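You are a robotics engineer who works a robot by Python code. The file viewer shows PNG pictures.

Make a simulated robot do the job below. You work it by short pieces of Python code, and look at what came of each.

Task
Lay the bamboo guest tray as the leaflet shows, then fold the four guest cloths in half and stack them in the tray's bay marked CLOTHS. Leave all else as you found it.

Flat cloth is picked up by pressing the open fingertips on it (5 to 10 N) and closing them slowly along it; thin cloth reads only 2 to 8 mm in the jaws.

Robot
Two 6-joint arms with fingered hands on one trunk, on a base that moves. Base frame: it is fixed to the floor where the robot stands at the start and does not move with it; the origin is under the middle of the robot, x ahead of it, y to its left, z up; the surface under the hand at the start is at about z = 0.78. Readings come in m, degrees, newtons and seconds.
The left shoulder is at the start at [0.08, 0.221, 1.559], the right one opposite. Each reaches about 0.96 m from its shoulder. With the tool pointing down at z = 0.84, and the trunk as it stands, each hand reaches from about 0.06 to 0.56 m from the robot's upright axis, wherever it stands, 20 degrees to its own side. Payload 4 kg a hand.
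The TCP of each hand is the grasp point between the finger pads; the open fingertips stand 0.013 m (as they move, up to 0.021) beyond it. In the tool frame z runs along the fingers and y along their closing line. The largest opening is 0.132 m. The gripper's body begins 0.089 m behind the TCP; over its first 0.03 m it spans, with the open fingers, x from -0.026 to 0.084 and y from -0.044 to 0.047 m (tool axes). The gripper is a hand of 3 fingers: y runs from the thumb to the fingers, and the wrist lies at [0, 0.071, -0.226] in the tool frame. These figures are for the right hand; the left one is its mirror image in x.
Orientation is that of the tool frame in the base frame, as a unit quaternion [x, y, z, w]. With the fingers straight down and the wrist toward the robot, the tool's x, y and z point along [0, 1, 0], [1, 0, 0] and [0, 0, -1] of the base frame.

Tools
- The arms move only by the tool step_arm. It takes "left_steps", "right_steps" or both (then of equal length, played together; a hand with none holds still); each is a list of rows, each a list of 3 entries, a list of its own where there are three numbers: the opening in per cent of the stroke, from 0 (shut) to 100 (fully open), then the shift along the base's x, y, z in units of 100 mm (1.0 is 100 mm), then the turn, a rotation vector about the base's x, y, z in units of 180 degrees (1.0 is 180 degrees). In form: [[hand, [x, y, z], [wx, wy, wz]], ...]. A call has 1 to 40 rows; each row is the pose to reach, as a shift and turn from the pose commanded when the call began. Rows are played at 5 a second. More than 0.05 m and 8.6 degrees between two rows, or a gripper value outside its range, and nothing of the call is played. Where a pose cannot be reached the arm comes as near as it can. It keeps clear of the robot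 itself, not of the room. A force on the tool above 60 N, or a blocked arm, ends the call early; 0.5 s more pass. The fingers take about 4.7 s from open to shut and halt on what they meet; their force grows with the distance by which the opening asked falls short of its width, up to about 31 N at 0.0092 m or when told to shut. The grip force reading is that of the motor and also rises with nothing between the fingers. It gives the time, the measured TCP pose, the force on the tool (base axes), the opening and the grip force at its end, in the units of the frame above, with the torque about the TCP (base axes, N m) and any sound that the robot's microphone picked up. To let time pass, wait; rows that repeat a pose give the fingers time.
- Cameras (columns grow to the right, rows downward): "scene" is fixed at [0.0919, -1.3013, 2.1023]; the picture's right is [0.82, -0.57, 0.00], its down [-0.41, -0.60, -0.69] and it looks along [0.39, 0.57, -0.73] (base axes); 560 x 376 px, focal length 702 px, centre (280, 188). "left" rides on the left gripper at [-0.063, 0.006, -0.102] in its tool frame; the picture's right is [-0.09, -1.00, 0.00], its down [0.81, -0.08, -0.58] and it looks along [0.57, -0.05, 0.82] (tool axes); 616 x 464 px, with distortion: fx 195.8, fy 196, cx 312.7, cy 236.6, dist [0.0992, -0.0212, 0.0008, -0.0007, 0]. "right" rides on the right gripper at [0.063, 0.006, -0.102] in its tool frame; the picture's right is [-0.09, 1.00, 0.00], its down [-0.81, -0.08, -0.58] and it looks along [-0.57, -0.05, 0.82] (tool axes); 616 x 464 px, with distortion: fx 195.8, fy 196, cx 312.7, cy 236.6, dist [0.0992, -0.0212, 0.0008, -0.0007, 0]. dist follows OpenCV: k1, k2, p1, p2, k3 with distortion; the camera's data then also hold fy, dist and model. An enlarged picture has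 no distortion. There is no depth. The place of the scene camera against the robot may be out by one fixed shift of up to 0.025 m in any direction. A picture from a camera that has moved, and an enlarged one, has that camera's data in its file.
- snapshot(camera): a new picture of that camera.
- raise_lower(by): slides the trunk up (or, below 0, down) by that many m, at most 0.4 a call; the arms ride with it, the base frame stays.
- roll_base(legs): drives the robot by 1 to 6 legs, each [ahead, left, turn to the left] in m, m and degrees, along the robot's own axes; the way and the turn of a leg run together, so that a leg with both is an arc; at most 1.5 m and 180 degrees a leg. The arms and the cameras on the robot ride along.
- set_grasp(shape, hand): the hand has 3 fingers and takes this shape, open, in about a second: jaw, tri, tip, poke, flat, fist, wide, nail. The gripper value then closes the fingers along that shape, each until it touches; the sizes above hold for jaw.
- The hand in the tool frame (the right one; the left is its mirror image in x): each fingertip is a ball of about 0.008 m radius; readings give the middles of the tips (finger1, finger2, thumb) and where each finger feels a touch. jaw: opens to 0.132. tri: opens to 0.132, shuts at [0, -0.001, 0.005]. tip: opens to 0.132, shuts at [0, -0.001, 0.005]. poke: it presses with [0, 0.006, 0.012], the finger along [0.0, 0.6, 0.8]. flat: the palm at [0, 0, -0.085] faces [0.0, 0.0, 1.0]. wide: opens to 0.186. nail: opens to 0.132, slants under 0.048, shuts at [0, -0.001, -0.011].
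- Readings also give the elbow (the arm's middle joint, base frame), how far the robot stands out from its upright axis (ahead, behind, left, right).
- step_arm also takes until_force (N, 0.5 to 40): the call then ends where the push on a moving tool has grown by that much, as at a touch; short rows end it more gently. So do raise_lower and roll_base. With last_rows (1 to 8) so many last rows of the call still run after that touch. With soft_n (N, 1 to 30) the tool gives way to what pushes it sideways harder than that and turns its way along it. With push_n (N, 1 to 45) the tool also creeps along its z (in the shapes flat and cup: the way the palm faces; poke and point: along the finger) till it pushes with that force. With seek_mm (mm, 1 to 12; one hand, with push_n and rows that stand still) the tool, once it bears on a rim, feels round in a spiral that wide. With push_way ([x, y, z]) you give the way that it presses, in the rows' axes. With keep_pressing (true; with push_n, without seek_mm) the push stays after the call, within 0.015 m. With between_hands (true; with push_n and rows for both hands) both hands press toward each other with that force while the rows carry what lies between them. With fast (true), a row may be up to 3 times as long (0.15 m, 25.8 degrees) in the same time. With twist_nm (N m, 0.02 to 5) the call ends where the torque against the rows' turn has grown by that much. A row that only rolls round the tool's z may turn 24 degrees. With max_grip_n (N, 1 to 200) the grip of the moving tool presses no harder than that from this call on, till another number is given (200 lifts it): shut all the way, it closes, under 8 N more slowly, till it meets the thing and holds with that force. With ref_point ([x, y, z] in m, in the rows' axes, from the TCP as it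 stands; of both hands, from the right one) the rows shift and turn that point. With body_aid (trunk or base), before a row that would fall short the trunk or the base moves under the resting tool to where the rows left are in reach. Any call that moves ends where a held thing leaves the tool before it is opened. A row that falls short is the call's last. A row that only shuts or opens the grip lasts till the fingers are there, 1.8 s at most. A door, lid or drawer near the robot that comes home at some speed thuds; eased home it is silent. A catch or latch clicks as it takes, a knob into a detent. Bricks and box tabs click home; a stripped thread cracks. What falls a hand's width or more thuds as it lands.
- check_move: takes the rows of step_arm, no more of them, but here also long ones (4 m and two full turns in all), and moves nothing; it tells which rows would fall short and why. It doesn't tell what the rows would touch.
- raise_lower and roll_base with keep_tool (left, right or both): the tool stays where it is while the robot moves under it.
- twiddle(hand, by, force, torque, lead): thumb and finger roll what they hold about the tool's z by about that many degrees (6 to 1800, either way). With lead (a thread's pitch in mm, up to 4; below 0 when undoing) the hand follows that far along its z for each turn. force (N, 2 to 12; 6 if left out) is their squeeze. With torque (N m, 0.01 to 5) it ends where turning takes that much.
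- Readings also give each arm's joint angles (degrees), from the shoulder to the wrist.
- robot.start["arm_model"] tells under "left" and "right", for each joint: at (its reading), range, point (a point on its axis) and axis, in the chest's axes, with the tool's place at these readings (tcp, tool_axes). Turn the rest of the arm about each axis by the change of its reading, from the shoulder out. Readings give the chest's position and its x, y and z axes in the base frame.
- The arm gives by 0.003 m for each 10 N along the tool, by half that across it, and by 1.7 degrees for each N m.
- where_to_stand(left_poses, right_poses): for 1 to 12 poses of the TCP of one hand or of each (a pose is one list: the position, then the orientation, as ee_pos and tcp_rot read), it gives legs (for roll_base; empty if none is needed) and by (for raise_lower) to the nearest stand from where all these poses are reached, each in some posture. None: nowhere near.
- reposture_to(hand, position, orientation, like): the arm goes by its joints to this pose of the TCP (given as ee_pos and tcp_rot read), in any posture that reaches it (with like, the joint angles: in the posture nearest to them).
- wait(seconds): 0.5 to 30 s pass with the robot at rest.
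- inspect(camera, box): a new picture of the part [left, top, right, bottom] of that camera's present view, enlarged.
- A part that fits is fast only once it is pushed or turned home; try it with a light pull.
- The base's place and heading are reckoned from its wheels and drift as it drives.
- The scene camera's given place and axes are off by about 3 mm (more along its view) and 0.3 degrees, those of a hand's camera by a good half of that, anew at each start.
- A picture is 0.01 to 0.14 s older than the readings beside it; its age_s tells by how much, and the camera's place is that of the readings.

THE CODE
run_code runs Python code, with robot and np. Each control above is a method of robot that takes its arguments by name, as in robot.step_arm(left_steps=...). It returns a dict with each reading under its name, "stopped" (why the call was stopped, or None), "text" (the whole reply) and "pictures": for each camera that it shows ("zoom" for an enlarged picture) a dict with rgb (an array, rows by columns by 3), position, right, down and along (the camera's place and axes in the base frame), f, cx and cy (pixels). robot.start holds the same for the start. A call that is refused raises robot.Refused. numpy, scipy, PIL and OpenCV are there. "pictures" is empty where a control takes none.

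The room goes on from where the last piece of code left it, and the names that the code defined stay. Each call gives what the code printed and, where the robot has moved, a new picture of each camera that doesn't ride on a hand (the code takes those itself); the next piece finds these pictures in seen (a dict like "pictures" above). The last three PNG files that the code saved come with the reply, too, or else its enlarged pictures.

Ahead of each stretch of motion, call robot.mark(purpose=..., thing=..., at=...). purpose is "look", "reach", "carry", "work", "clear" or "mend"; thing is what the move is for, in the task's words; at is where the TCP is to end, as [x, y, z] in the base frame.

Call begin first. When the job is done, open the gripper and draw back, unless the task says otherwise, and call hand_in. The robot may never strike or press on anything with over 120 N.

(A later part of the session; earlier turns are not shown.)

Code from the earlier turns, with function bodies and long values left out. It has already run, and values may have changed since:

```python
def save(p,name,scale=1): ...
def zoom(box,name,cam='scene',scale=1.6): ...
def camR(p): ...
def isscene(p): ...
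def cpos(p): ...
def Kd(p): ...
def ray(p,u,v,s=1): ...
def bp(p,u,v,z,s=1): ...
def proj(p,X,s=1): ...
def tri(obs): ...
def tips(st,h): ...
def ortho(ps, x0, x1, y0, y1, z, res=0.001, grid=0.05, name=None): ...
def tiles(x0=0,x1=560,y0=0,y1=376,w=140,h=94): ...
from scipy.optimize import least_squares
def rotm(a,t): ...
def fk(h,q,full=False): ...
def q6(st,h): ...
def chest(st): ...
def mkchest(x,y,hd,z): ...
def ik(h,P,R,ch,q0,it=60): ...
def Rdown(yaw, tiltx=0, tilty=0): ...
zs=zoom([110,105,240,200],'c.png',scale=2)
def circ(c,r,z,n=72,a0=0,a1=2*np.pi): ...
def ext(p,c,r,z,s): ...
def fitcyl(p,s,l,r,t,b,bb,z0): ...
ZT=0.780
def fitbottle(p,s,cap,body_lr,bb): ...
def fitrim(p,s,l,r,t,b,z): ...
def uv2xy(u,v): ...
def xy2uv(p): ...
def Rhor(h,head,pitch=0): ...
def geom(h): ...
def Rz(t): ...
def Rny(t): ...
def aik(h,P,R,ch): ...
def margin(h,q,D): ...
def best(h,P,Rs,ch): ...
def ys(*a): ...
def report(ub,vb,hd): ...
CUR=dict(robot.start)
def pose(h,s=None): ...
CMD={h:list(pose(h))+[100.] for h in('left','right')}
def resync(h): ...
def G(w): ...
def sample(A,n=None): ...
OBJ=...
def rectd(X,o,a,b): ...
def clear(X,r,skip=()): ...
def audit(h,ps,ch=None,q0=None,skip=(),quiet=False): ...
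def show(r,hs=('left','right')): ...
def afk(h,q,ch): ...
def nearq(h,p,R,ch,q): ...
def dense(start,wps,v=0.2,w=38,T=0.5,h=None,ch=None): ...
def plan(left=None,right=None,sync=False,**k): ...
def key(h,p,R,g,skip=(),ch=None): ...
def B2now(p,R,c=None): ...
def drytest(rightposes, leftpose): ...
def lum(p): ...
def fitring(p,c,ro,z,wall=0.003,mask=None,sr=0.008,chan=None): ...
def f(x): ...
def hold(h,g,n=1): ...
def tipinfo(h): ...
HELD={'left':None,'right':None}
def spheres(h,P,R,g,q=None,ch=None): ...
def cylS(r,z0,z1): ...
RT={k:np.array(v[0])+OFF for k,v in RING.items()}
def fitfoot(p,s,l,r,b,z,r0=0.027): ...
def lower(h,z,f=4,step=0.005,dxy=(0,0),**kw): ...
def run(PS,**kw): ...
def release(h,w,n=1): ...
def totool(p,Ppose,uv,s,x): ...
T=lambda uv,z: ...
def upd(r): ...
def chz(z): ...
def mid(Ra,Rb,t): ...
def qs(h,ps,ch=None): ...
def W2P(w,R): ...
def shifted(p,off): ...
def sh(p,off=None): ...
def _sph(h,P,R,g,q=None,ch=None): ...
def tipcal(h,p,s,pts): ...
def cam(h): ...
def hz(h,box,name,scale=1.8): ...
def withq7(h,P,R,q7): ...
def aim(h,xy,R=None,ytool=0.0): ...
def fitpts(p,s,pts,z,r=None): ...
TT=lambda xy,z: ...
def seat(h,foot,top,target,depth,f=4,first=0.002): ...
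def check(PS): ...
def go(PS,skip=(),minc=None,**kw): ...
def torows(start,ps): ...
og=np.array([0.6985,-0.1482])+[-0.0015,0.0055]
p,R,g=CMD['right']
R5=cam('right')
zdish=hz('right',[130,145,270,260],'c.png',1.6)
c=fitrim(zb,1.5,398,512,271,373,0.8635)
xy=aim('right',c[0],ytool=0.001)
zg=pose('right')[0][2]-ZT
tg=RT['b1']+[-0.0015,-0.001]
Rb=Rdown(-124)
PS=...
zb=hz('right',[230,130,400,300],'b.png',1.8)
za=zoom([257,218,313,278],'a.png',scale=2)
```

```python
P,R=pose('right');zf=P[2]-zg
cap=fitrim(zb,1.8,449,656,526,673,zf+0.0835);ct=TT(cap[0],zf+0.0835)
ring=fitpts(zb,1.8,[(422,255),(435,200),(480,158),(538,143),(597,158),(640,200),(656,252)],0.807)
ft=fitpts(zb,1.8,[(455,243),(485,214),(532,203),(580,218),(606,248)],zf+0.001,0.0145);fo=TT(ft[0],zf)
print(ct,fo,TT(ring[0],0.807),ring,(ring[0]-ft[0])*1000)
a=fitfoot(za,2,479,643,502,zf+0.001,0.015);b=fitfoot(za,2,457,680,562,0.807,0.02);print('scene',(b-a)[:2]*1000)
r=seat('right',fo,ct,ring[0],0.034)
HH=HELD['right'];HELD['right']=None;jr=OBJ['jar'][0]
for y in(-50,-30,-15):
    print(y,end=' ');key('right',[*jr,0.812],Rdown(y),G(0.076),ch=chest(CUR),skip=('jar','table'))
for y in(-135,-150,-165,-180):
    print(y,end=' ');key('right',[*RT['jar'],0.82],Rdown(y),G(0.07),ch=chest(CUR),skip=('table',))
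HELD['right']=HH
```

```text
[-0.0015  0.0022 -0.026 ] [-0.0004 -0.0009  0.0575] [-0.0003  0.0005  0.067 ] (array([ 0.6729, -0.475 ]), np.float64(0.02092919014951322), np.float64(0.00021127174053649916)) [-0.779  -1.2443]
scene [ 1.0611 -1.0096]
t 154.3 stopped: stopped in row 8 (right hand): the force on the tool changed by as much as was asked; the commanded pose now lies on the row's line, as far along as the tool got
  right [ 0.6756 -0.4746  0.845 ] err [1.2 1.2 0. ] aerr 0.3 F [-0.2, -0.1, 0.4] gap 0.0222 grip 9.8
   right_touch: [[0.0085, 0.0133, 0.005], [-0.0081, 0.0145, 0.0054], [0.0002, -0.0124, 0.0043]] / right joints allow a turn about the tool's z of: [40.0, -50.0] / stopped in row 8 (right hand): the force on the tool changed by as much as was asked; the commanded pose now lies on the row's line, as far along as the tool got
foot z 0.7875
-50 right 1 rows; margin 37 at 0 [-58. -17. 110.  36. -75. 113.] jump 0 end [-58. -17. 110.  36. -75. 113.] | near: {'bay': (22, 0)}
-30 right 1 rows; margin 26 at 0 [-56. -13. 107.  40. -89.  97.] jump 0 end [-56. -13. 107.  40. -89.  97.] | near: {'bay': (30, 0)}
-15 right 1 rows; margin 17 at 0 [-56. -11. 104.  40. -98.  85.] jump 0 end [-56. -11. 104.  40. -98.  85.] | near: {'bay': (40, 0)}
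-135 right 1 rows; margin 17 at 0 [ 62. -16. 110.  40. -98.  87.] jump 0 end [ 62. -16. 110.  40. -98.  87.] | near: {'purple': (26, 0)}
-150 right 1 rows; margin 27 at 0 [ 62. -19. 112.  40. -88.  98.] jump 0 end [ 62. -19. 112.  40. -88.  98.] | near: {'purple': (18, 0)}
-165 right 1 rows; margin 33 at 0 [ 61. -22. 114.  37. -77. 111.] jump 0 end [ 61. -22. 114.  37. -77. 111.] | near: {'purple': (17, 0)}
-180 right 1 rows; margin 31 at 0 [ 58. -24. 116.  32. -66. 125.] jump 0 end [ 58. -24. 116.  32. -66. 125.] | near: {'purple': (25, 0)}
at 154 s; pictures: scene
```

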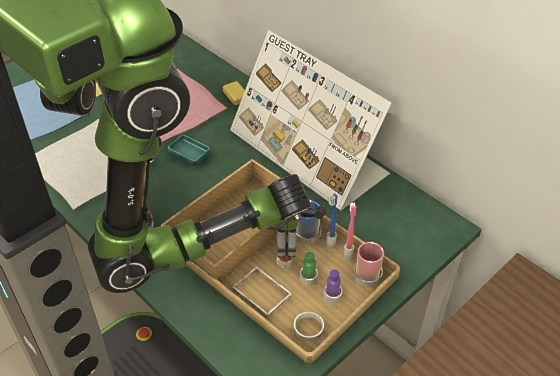

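```python
p,R,g=CMD['right']
robot.mark(purpose='clear',thing='orange bottle',at=[p[0],p[1],0.91])
release('right',0.04);OBJ['orange']=(RT['b1'],0.015,0.871)
robot.mark(purpose='reach',thing='jar',at=[*jr,0.812])
PS=plan(right=[dict(p=[p[0],p[1],0.905],v=0.15),dict(p=[0.62,-0.32,0.91],R=Rdown(-85),g=G(0.07)),dict(p=[*(jr+[0.01,0]),0.895],R=Rdown(-40),g=G(0.082)),dict(p=[*jr,0.855],R=Rdown(-38),v=0.1)],v=0.22)
go(PS,minc=0.002)
zb=hz('right',[215,120,415,310],'b.png',1.5)
za=zoom([225,225,350,345],'a.png',scale=1.8)
```

```text
t 155.5 stopped: None
  right [ 0.6747 -0.4742  0.8446] err [ 0.3  1.6 -0.4] aerr 0.3 F [0.0, 0.0, 0.0] gap 0.0408 grip 0.0
   left_mean force: [2.8, 4.41, 0.2] / right_mean force: [-0.07, -0.1, 0.17] / right joints allow a turn about the tool's z of: [40.0, -50.0]
right 18 rows; margin 19 at 5 [  4. -20. 128.  36. -92. 116.] jump 7 end [-57. -15. 115.  38. -89. 107.] | near: {'bay': (29, 17), 'jar': (24, 17), 'bluecup': (28, 0), 'bbrush': (37, 0), 'green': (16, 0), 'orange': (4, 0)}
check: every row is in reach
t 159.7 stopped: None
  right [ 0.4486 -0.1787  0.855 ] err [ 0.1  1.5 -0. ] aerr 0.3 F [0.1, 0.2, 0.4] gap 0.0804 grip 0.1
   right joints allow a turn about the tool's z of: [50.0, -40.0]
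at 160 s; pictures: scene, b.png, a.png
```

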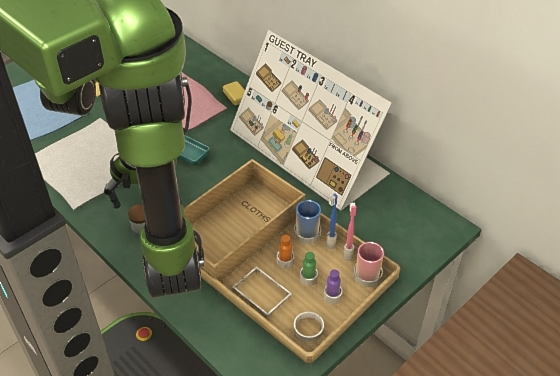

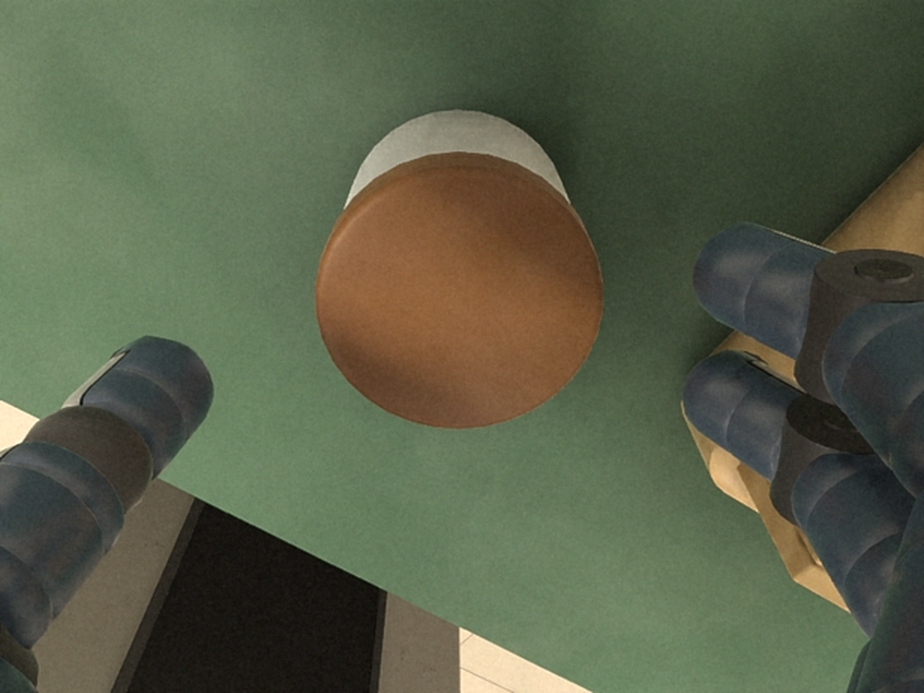

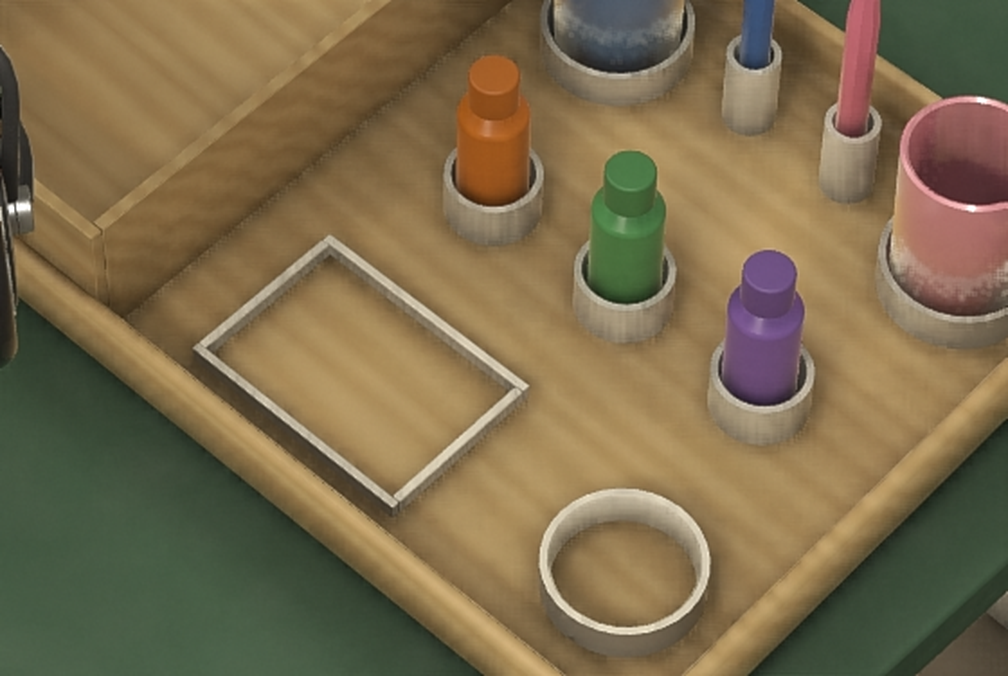

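```python
c=fitpts(zb,1.5,[(317,295),(345,378),(400,418),(460,429),(520,414),(575,372),(603,295)],0.8255);print(c)
xy=aim('right',c[0],ytool=0.0008);assert np.linalg.norm(xy-CMD['right'][0][:2])<0.008
go(plan(right=[dict(p=[*xy,0.8125],v=0.1,g=G(0.076))],T=0.4))
run({'right':hold('right',0,2)},max_grip_n=12)
assert 0.04<CUR['right_finger_gap']<0.056
zg=pose('right')[0][2]-ZT;print(zg)
HELD['right']=dict(w=0.048,s=cylS(0.028,-0.014,zg));OBJ.pop('jar')
Rb=Rdown(-140);tg=RT['jar']+[0.0,-0.001]
PS=plan(right=[dict(p=[*xy,0.905],v=0.16),dict(p=[0.62,-0.30,0.92],R=Rdown(-78)),dict(p=[0.675,-0.45,0.925],R=Rdown(-108)),dict(p=[0.66,-0.58,0.925],R=Rdown(-132)),dict(p=[*tg,0.905],R=Rb),dict(p=[*tg,0.845],v=0.1)],v=0.22)
robot.mark(purpose='carry',thing='jar',at=[*tg,0.819])
go(PS,skip=('table',),minc=0.012)
zb=hz('right',[215,110,415,300],'b.png',1.8)
za=zoom([280,290,340,350],'a.png',scale=2)
```

```text
(array([ 0.4484, -0.1833]), np.float64(0.028310608107735113), np.float64(0.00036613482823892943))
right 5 rows; margin 27 at 0 [-56. -15. 115.  39. -88. 107.] jump 2 end [-56. -16. 109.  39. -83. 103.] | near: {'table': (20, 4), 'bay': (23, 4), 'jar': (8, 4)}
check: every row is in reach
t 161.2 stopped: None
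  right [ 0.4478 -0.1825  0.812 ] err [ 0.1  1.8 -0.5] aerr 0.3 F [0.1, 0.3, -0.2] gap 0.076 grip 0.1
   right joints allow a turn about the tool's z of: [50.0, -50.0]
t 163.1 stopped: None
  right [ 0.4476 -0.1825  0.8119] err [-0.1  1.8 -0.6] aerr 0.3 F [-0.2, 0.3, 0.1] gap 0.0464 grip 11.7
   left_mean force: [2.78, 4.39, 0.18] / right_mean force: [-0.03, 0.23, -0.03] / right_touch: [[0.0084, 0.0266, 0.0047], [-0.0089, 0.026, 0.0049], [0.001, -0.0251, 0.0039]] / right joints allow a turn about the tool's z of: [50.0, -50.0]
0.03189999999999993
right 23 rows; margin 11 at 18 [  61.  -16.  123.   42. -104.  100.] jump 8 end [ 62. -17. 115.  40. -98.  93.] | near: {'bay': (25, 5), 'purple': (30, 16), 'green': (21, 15), 'orange': (22, 12)}
check: every row is in reach
t 168.2 stopped: None
  right [ 0.6117 -0.6535  0.845 ] err [ 0.3  1.2 -0. ] aerr 0.2 F [0.1, 0.3, -0.4] gap 0.0464 grip 11.9
   right_touch: [[0.0089, 0.0268, 0.0049], [-0.0087, 0.0262, 0.0054], [0.0005, -0.0252, 0.0032]] / right joints allow a turn about the tool's z of: [40.0, -20.0]
at 168 s; pictures: scene, b.png, a.png
```

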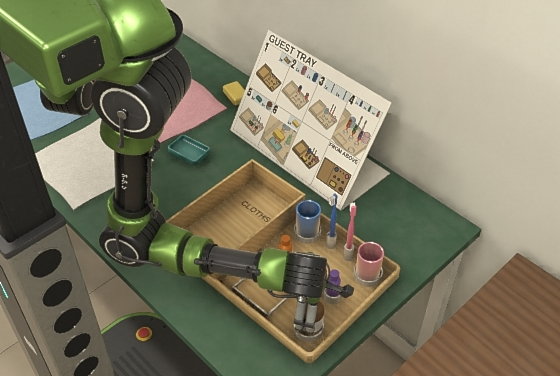

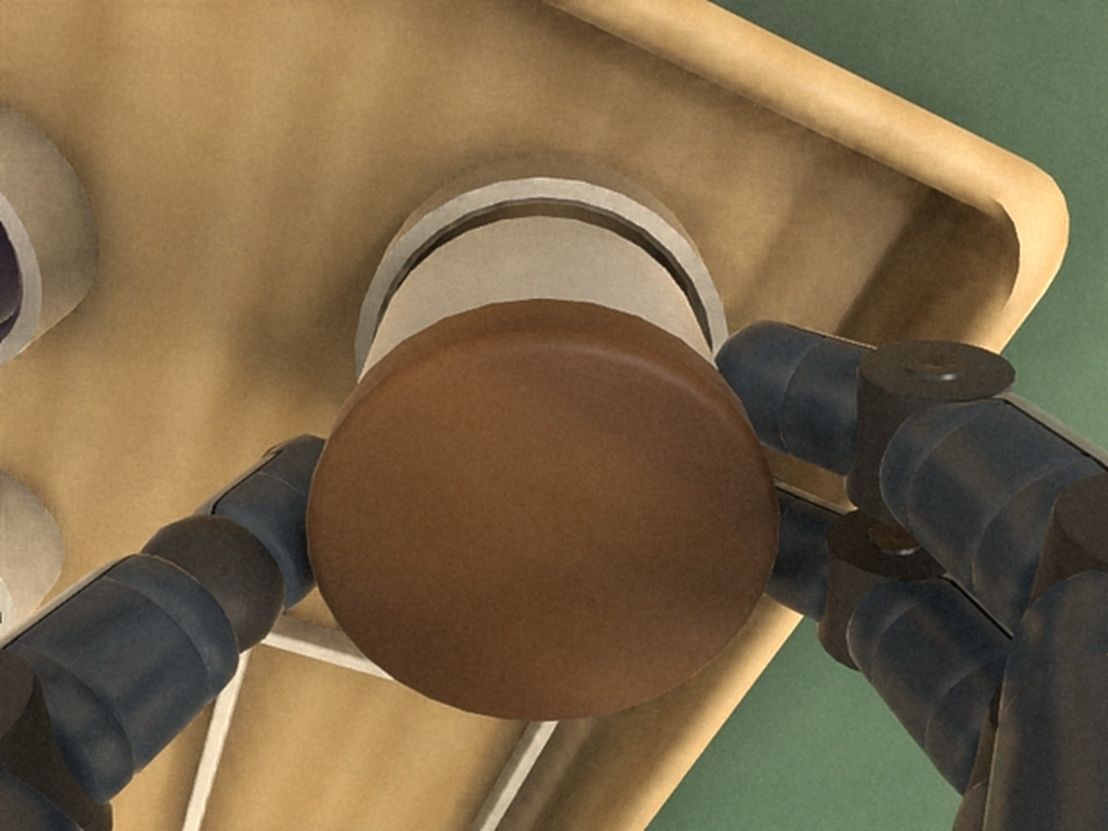

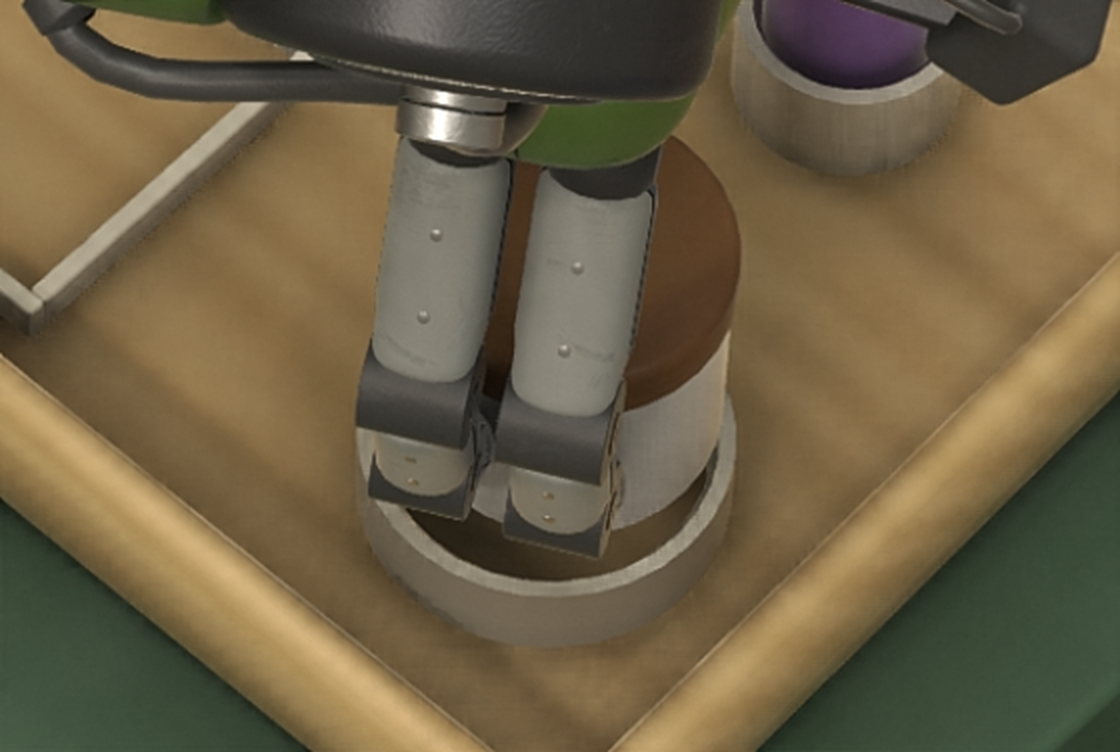

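```python
P,R=pose('right');zf=P[2]-zg
ring=fitpts(zb,1.8,[(356,355),(375,285),(420,220),(480,186),(540,177),(602,186),(665,222),(710,285),(727,335)],0.802)
rin=fitpts(zb,1.8,[(378,330),(400,275),(440,230),(490,204),(540,198),(595,205),(645,232),(685,275),(710,330)],0.802)
fp=[(392,298),(430,254),(480,224),(538,215),(598,225),(645,253),(682,297)]
ft=fitpts(zb,1.8,fp,zf+0.0005);print(ring,rin,ft)
ft2=fitpts(zb,1.8,fp,zf+0.0005,0.027);print(ft2,TT(ft2[0],zf),TT(ring[0],0.802))
lid=fitpts(zb,1.8,[(306,520),(330,620),(420,695),(545,721),(670,690),(755,615),(779,520)],zf+0.045);print(lid,TT(lid[0],zf+0.045))
a=fitpts(za,2,[(721,430),(700,476),(660,512),(620,529),(490,520)],zf,0.027);b=fitpts(za,2,[(735,430),(720,500),(670,565),(600,592),(540,596),(460,578),(400,535),(362,470)],0.802);print(a,b,(b[0]-a[0])*1000)
```

```text
(array([ 0.6109, -0.6534]), np.float64(0.03232995979710132), np.float64(0.0005431999460023401)) (array([ 0.6107, -0.6534]), np.float64(0.029388152536808848), np.float64(0.00028377399289145067)) (array([ 0.6132, -0.6557]), np.float64(0.02643950982647873), np.float64(0.0001556698461534431))
(array([ 0.6128, -0.6551]), 0.027, np.float64(0.00021578722550701437)) [0.002  0.0003 0.0319] [-0.0006  0.0006  0.043 ]
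(array([ 0.6108, -0.6535]), np.float64(0.029251642152312195), np.float64(0.00034520386845808895)) [-0.0006  0.0007 -0.0131]
(array([ 0.6151, -0.6604]), 0.027, np.float64(0.00018299027966832762)) (array([ 0.6131, -0.6584]), np.float64(0.03252286702602565), np.float64(0.0005737253512149501)) [-2.0425  2.0784]
at 168 s; pictures: none, as the robot has not moved
```

```python
r=lower('right',0.815,dxy=(-0.002,0.0019));print(pose('right')[0][2]-zg)
za=zoom([280,290,340,350],'a.png',scale=1.3)
```

```text
t 170.3 stopped: stopped in row 7 (right hand): the force on the tool changed by as much as was asked; the commanded pose now lies on the row's line, as far along as the tool got
  right [ 0.6093 -0.6519  0.8197] err [-0.1  0.9  0. ] aerr 0.1 F [0.4, 0.3, 0.6] gap 0.0464 grip 12.4
   right_touch: [[0.009, 0.0267, 0.0052], [-0.0093, 0.026, 0.0057], [0.0009, -0.026, 0.0044]] / right joints allow a turn about the tool's z of: [40.0, -30.0] / stopped in row 7 (right hand): the force on the tool changed by as much as was asked; the commanded pose now lies on the row's line, as far along as the tool got
0.7878000000000001
at 170 s; pictures: scene, a.png
```

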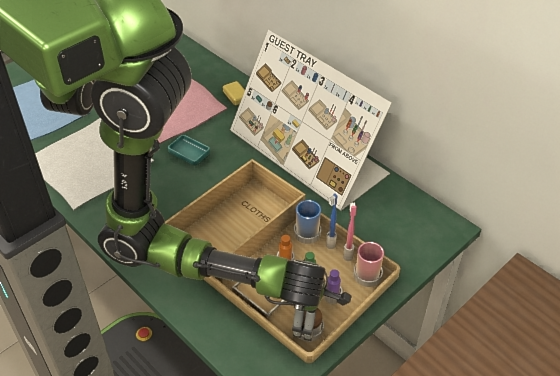

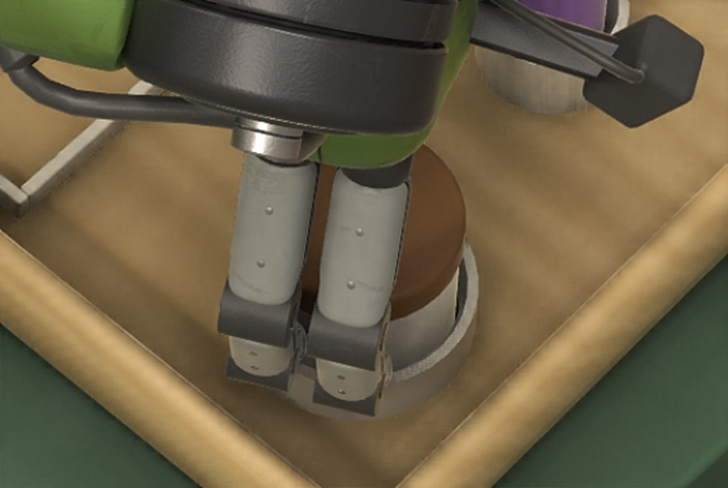

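```python
def fitrect(p,s,sides,z,ang0):
    # sides: lists of pixel points for +n,-n (long sides), +a,-a (short sides); a = long axis at heading ang0
    X=[np.array([bp(p,*uv,z,s)[:2] for uv in S]) for S in sides];c0=np.vstack(X).mean(0)
    def f(x):
        a=np.array([np.cos(x[2]),np.sin(x[2])]);n=np.array([a[1],-a[0]])
        return np.concatenate([np.abs((X[0]-x[:2])@n)-x[3],np.abs((X[1]-x[:2])@n)-x[3],np.abs((X[2]-x[:2])@a)-x[4],np.abs((X[3]-x[:2])@a)-x[4]])
    o=least_squares(f,[*c0,np.radians(ang0),0.03,0.045]);return o.x[:2],np.degrees(o.x[2]),2*o.x[3],2*o.x[4],np.abs(o.fun).max()
dsh=fitrect(zdish,1.6,[[(150,375),(497,147)],[(440,645),(590,572)],[(620,225),(785,418)],[(170,452),(370,625)]],0.795,110);print(dsh)
print(fitrect(zs,2,[[(660,250),(800,318)],[(530,352),(690,440)],[(530,305),(600,243)],[(735,440),(825,355)]],0.795,110))
p,R,g=CMD['right'];DI=dsh[0]
OBJ['jar']=(RT['jar'],0.028,0.834)
HH=HELD['right'];HELD['right']=None;CMD['right'][2]=G(0.066)
park=np.array([0.44,-0.86,0.93])
WR=[dict(p=[p[0],p[1],0.875],v=0.14),dict(p=park,R=Rdown(-205),j=1)]
WL=[dict(p=[*(DI+[0.0,0.02]),0.885],R=Rdown(108),j=1),dict(p=[*DI,0.84],R=Rdown(dsh[1]),v=0.1)]
PS=plan(left=WL,right=WR,w=39,v=0.22)
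for h in PS: audit(h,PS[h])
r=check(PS);print(np.array([a[0] for a in PS['left']])[::3])
```

```text
(array([ 0.6706, -0.0133]), np.float64(111.263877726731), np.float64(0.06473759181731263), np.float64(0.09764065022859394), np.float64(0.0005571835094385497))
(array([ 0.6765, -0.0194]), np.float64(110.65454015304861), np.float64(0.06646003996973046), np.float64(0.10022865782573255), np.float64(0.0009881427462915468))
left 19 rows; margin 13 at 14 [  11.   -3.  109.   40. -102.   95.] jump 8 end [  7.  -6. 104.  40. -94.  99.] | near: {}
right 19 rows; margin 5 at 12 [102.  -3. 117.  37. -95. 122.] jump 5 end [102.  -3. 117.  37. -95. 122.] | near: {'table': (33, 0), 'purple': (25, 0), 'jar': (4, 0)}
check: every row is in reach
[[ 0.8054  0.3513  1.0125]
 [ 0.8056  0.3033  0.9874]
 [ 0.7921  0.2379  0.9516]
 [ 0.7625  0.1603  0.9162]
 [ 0.7162  0.0739  0.8916]
 [ 0.6719  0.0023  0.8713]
 [ 0.6706 -0.0133  0.84  ]]
at 170 s; pictures: scene
```

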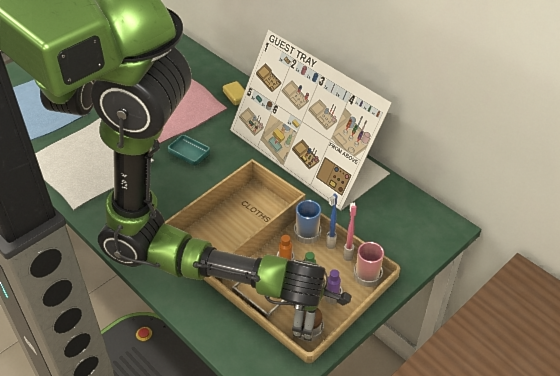

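```python
robot.mark(purpose='clear',thing='jar',at=[float(x) for x in park])
run({'right':hold('right',G(0.066),1)})
robot.mark(purpose='reach',thing='soap dish',at=[*DI,0.798])
run(PS)
zb=hz('left',[180,130,450,330],'b.png',1.8)
za=zoom([225,255,345,355],'a.png',scale=2)
save(cam('left'),'l.png',1.5)
```

```text
t 171.5 stopped: None
  right [ 0.61   -0.6514  0.8195] err [ 0.6  1.4 -0.2] aerr 0.2 F [-0.1, 0.2, 0.0] gap 0.0652 grip 0.0
   left_mean force: [2.79, 4.64, 0.54] / right_mean force: [-0.08, 0.11, 0.35] / right joints allow a turn about the tool's z of: [40.0, -30.0]
t 176.6 stopped: None
  left [ 0.6715 -0.0134  0.8413] err [ 0.9 -0.1  1.3] aerr 0.2 F [0.2, -0.4, 0.1] gap 0.12 grip 0.0
  right [ 0.4404 -0.8581  0.9299] err [ 0.4  1.8 -0.1] aerr 0.2 F [0.3, -0.1, -0.3] gap 0.0656 grip 0.2
   left joints allow a turn about the tool's z of: [30.0, -70.0] / right joints allow a turn about the tool's z of: [50.0, -30.0]
at 177 s; pictures: scene, b.png, a.png, l.png
```

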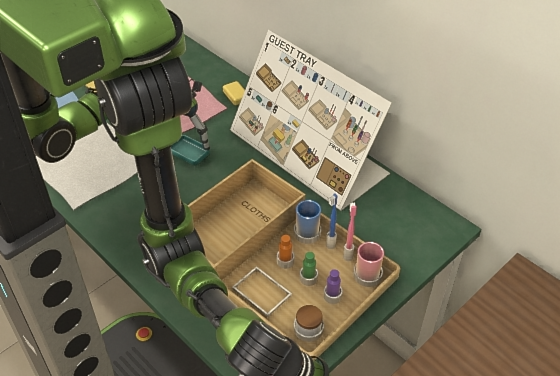

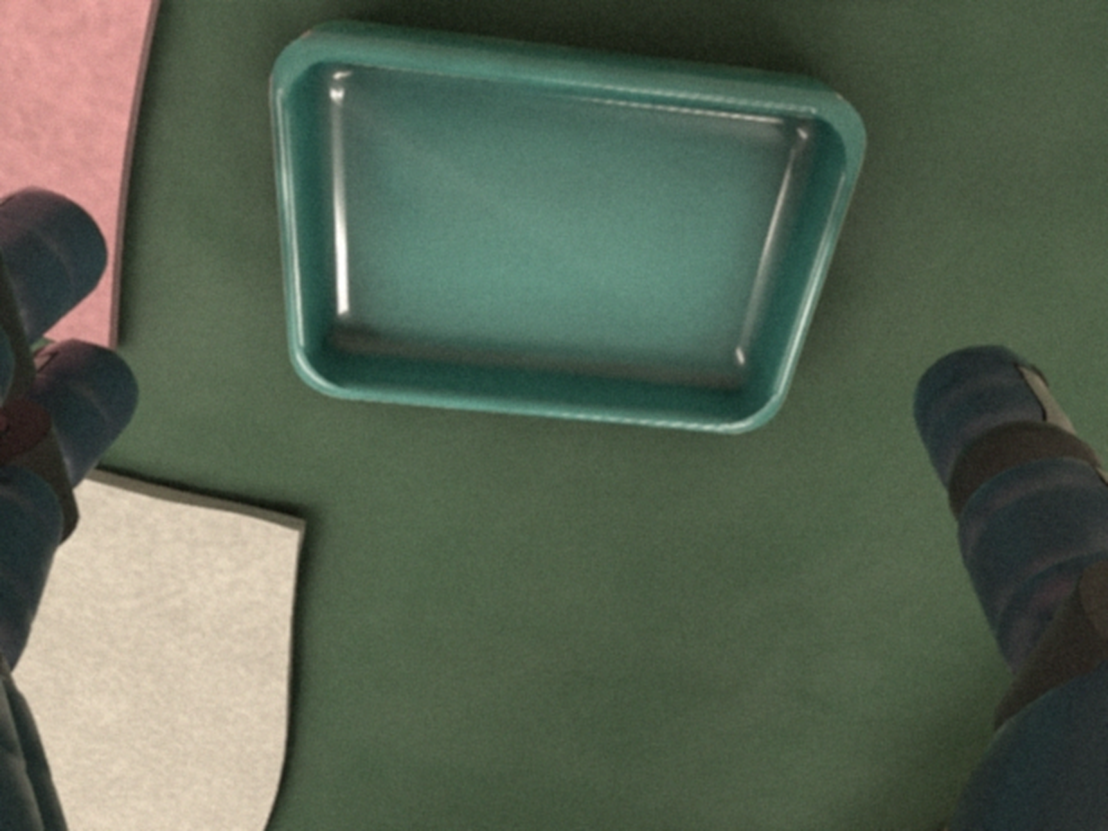

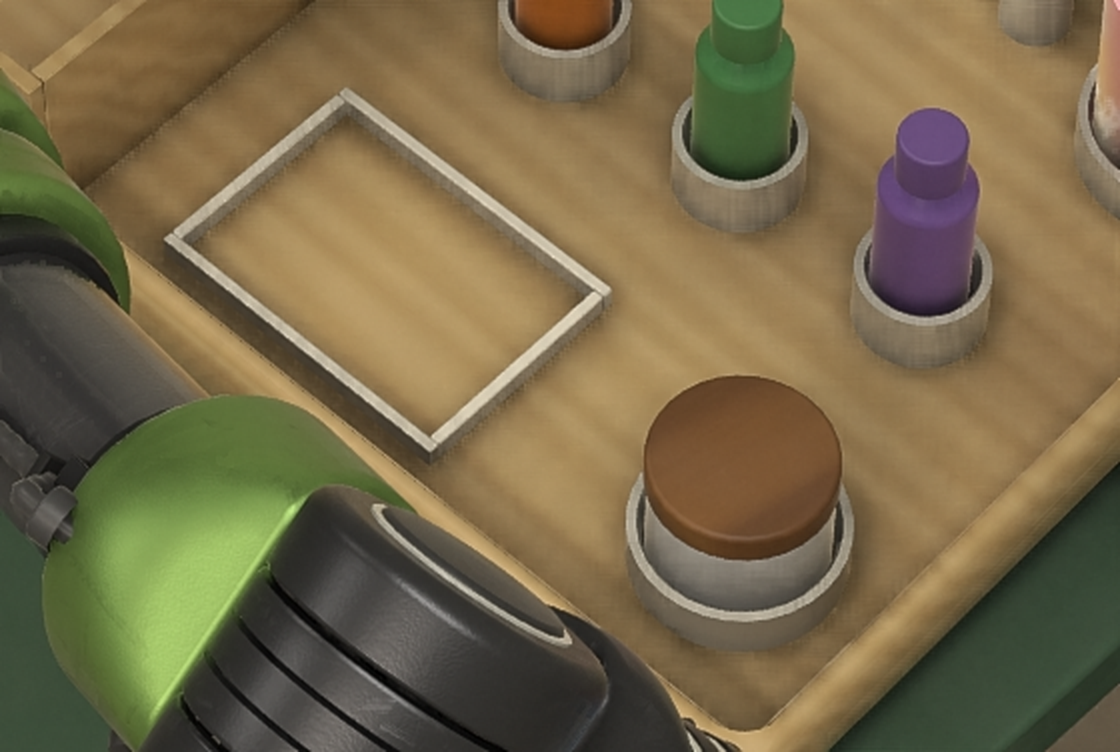

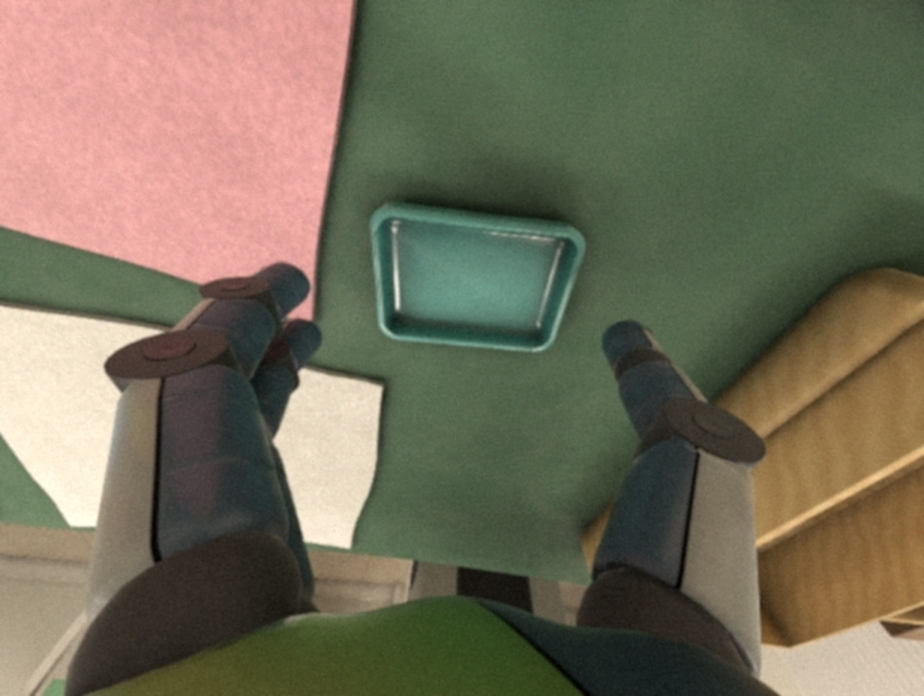

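```python
P,R=pose('left')
d2=fitrect(zb,1.8,[[(350,42),(790,88)],[(360,401),(720,433)],[(271,100),(289,345)],[(862,170),(787,395)]],0.794,110);print(d2,TT(d2[0],0.794))
print('inner',fitrect(zb,1.8,[[(350,62),(790,110)],[(360,388),(720,420)],[(286,110),(302,345)],[(845,170),(772,395)]],0.795,110))
print('near foot',TT(bp(zb,560,42,0.782,1.8),0.782),TT(bp(zb,560,65,0.794,1.8),0.794))
fr=fitrect(sh(za),2,[[(346,106),(594,294)],[(184,236),(432,438)],[(184,236),(346,106)],[(432,438),(594,294)]],0.7944,102);print('frame inner',fr)
```

```text
(array([ 0.6735, -0.0163]), np.float64(110.73459540291455), np.float64(0.07015786409150547), np.float64(0.1036168141467856), np.float64(0.00030741764778047936)) [-0.0008 -0.0035  0.0473]
inner (array([ 0.6738, -0.0159]), np.float64(110.66444078260125), np.float64(0.06318856485239842), np.float64(0.0973673460583224), np.float64(0.0003174438176802366))
near foot [-0.0373 -0.0005  0.0593] [-0.0358 -0.0005  0.0473]
frame inner (array([ 0.583 , -0.5193]), np.float64(102.13159765654865), np.float64(0.06888244306280034), np.float64(0.10354511193484468), np.float64(0.0006729892360090445))
at 177 s; pictures: none, as the robot has not moved
```

```python
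xy=aim('left',[0.6745,-0.016],ytool=-0.0005);e=(pose('left')[0]-CMD['left'][0])[2]
go(plan(left=[dict(p=[*xy,0.7985-e],R=Rdown(110.8),v=0.08,g=G(0.116))],T=0.4))
run({'left':hold('left',0,2)},max_grip_n=10)
print(CUR['left_fingertips'])
zg=pose('left')[0][2]-ZT;print(zg)
zb=hz('left',[130,130,490,350],'b.png',1.8)
```

```text
left 5 rows; margin 22 at 0 [  7.  -6. 103.  40. -93.  98.] jump 3 end [  7.  -5.  96.  40. -88.  94.] | near: {'table': (4, 4)}
check: every row is in reach
t 178.1 stopped: None
  left [ 0.6744 -0.0151  0.7987] err [1.  0.4 1.5] aerr 0.2 F [0.5, -0.6, 0.4] gap 0.1142 grip 0.1
   left joints allow a turn about the tool's z of: [40.0, -70.0]
t 179.7 stopped: None
  left [ 0.6743 -0.015   0.7985] err [0.9 0.5 1.3] aerr 0.2 F [0.5, -0.9, 0.3] gap 0.096 grip 10.1
   left_mean force: [0.72, -0.57, 0.32] / left_touch: [[-0.0108, 0.0498, 0.0055], [0.0123, 0.0498, 0.0053], [0.0003, -0.0503, 0.0043]] / right_mean force: [0.21, 0.07, -0.17] / left joints allow a turn about the tool's z of: [40.0, -70.0]
[[-0.0122, 0.0558, 0.0047], [0.0117, 0.0561, 0.0054], [0.0, -0.0568, 0.0041]]
0.01849999999999996
at 180 s; pictures: scene, b.png
```

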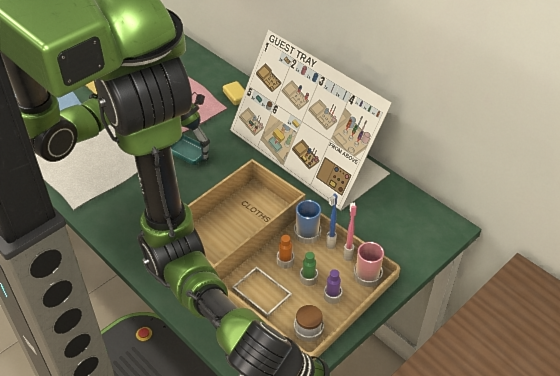

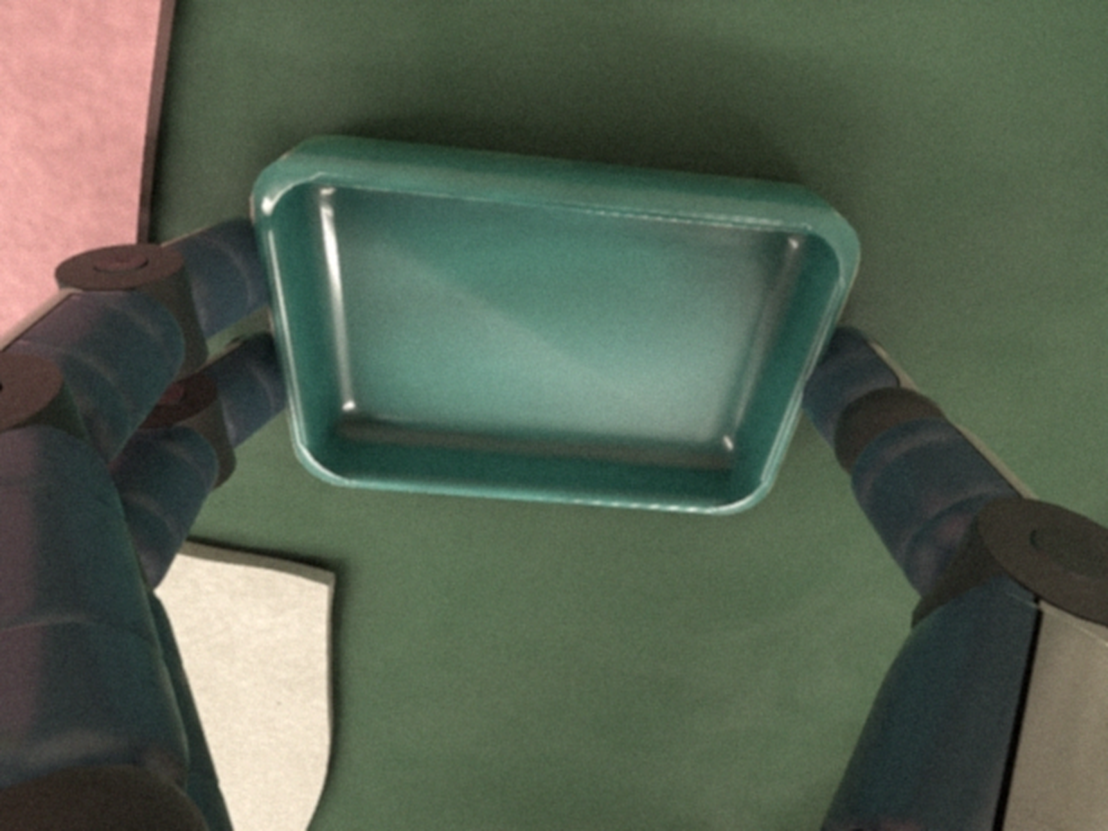

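```python
HELD['left']=dict(w=0.096,s=[(x,y,0.011,0.008) for x in(-0.027,0,0.027) for y in(-0.043,0,0.043)])
FR=np.array([0.581,-0.518]);p,R,g=CMD['left']
PS=plan(left=[dict(p=[p[0],p[1],0.87],v=0.14),dict(p=[0.655,-0.12,0.90]),dict(p=[*(FR+[0.005,0.015]),0.90],R=Rdown(102.2)),dict(p=[*FR,0.875]),dict(p=[*FR,0.8225],v=0.09)],v=0.22)
robot.mark(purpose='carry',thing='soap dish',at=[*FR,0.806])
go(PS,skip=('table',),minc=0.012)
zb=hz('left',[130,130,490,350],'b.png',1.8)
za=zoom([225,255,305,322],'a.png',scale=2)
```

```text
left 21 rows; margin 15 at 16 [-67.  14.  87.  15. -63. 157.] jump 8 end [-68.  14.  78.  16. -55. 155.] | near: {'bay': (21, 18), 'orange': (24, 13)}
check: every row is in reach
t 184.3 stopped: None
  left [ 0.5817 -0.5182  0.8237] err [ 0.7 -0.2  1.2] aerr 0.5 F [0.2, -0.9, -0.4] gap 0.096 grip 10.1
   left_touch: [[-0.011, 0.0496, 0.0051], [0.0116, 0.0502, 0.0052], [-0.0003, -0.0503, 0.0037]] / left joints allow a turn about the tool's z of: [220.0, -10.0]
at 184 s; pictures: scene, b.png, a.png
```

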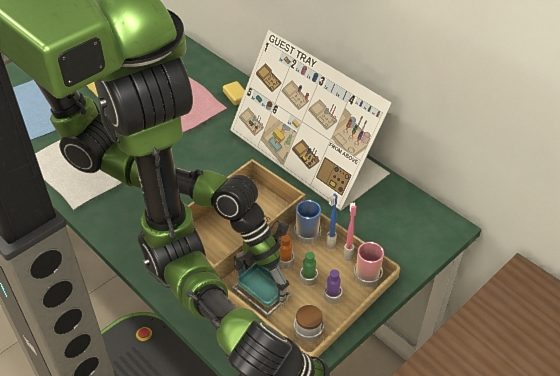

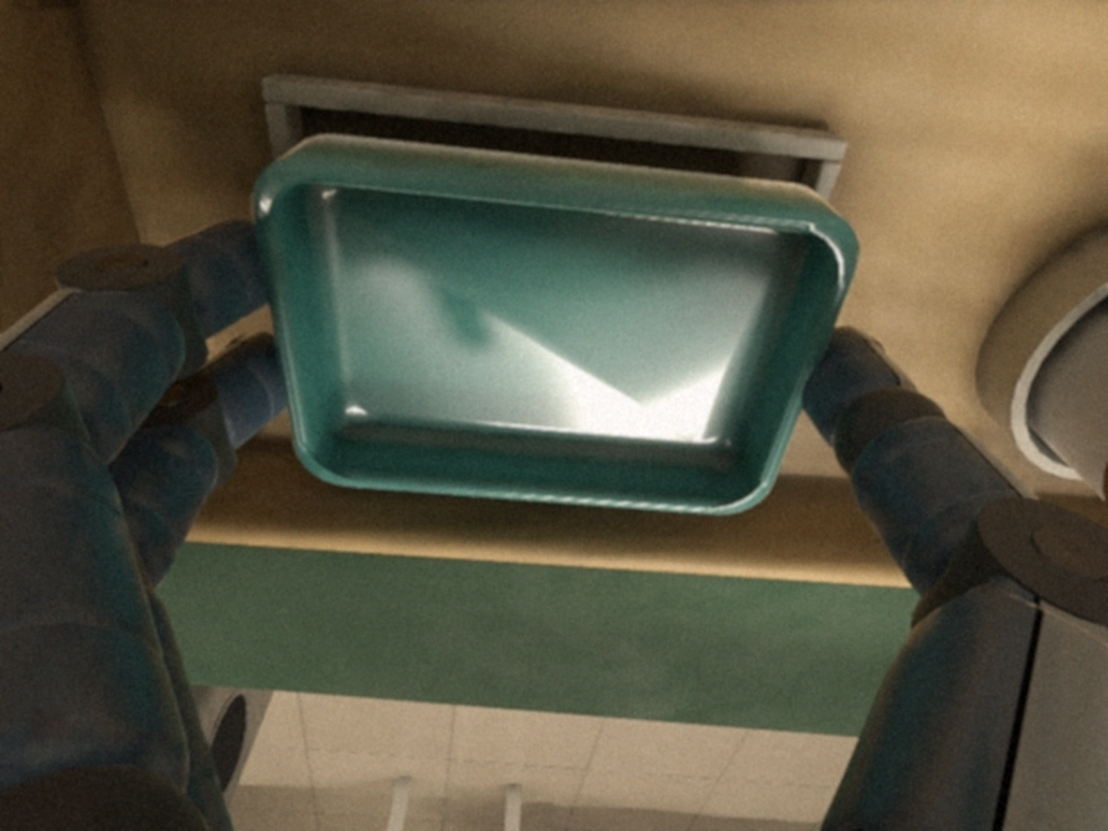

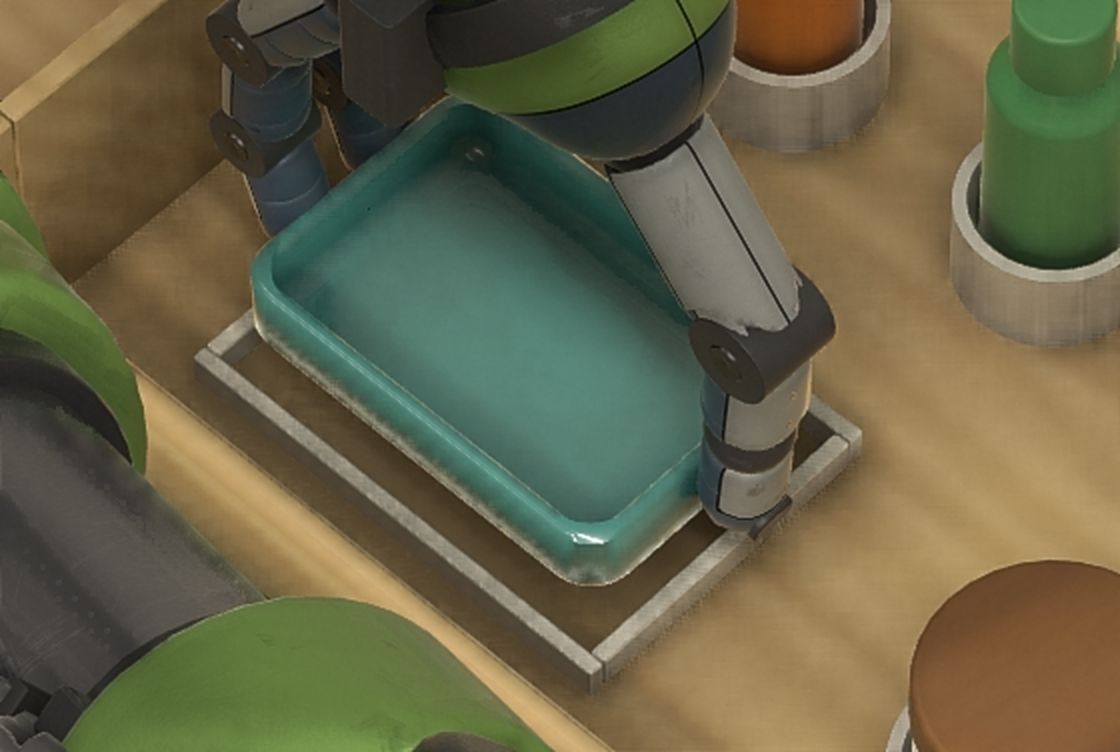

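```python
P,R=pose('left');zf=P[2]-zg
for zt_ in(zf+0.016,zf+0.018):
    d3=fitrect(zb,1.8,[[(320,170),(800,219)],[(345,488),(720,515)],[(255,225),(295,445)],[(851,290),(769,490)]],zt_,102);print(d3,TT(d3[0],zt_))
a=bp(zb,263,83,0.7944,1.8);b=bp(zb,846,146,0.7944,1.8);ai=bp(zb,285,103,0.7944,1.8);bi=bp(zb,820,160,0.7944,1.8)
ang=np.degrees(np.arctan2(*(a-b)[[1,0]]));n=np.array([np.sin(np.radians(ang)),-np.cos(np.radians(ang))])
print('frame',np.linalg.norm(a-b),np.linalg.norm(ai-bi),ang,(a+b)[:2]/2-0.0385*n,(ai+bi)[:2]/2-0.0352*n)
s=sh(za)
f0=fitrect(s,2,[[(194,354),(592,677)],[(812,397),(862,432)],[(194,354),(250,308)],[(598,677),(862,436)]],0.7944,102);print('scene frame',f0)
for zt_ in(zf+0.016,zf+0.018):
    print('scene dish inner',fitrect(s,2,[[(280,292),(560,513)],[(480,108),(600,185)],[(275,255),(430,120)],[(615,515),(697,443)]],zt_,102))
```

```text
(array([ 0.5795, -0.5177]), np.float64(102.02747681429452), np.float64(0.068023649949424), np.float64(0.10259638010377191), np.float64(0.00047591636523256625)) [0.0021 0.001  0.0025]
(array([ 0.5807, -0.5173]), np.float64(102.02747681449519), np.float64(0.06673043913746345), np.float64(0.100645900408586), np.float64(0.0004668686269347633)) [0.0008 0.0011 0.0005]
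frame 0.11164764309312541 0.10387999925477455 102.11094815230864 [ 0.5816 -0.5156] [ 0.5818 -0.5152]
scene frame (array([ 0.5833, -0.5189]), np.float64(102.36863699446442), np.float64(0.07803960635724004), np.float64(0.11218614498137078), np.float64(0.0003019313826846323))
scene dish inner (array([ 0.5848, -0.5175]), np.float64(103.21444698709797), np.float64(0.06151398263471465), np.float64(0.09289255168865909), np.float64(0.0010999321372762993))
scene dish inner (array([ 0.5841, -0.5187]), np.float64(103.21444698567599), np.float64(0.0614179840465201), np.float64(0.09274758377470924), np.float64(0.0010982155859769437))
at 184 s; pictures: none, as the robot has not moved
```

```python
r=lower('left',0.801,dxy=(0.0001,0.001),step=0.004);print(pose('left')[0][2]-zg)
zb=hz('left',[130,130,490,350],'b.png',1.5)
za=zoom([225,255,305,322],'a.png',scale=2)
```

```text
t 186.2 stopped: stopped in row 6 (left hand): the force on the tool changed by as much as was asked; the commanded pose now lies on the row's line, as far along as the tool got
  left [ 0.5819 -0.5176  0.8088] err [ 0.8 -0.6  0. ] aerr 0.5 F [0.0, -0.3, 1.0] gap 0.096 grip 9.6
   left_touch: [[-0.0117, 0.0504, 0.0068], [0.012, 0.0505, 0.0071], [-0.0002, -0.0499, 0.0039]] / left joints allow a turn about the tool's z of: [180.0, -10.0] / stopped in row 6 (left hand): the force on the tool changed by as much as was asked; the commanded pose now lies on the row's line, as far along as the tool got
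0.7903
at 186 s; pictures: scene, b.png, a.png
```

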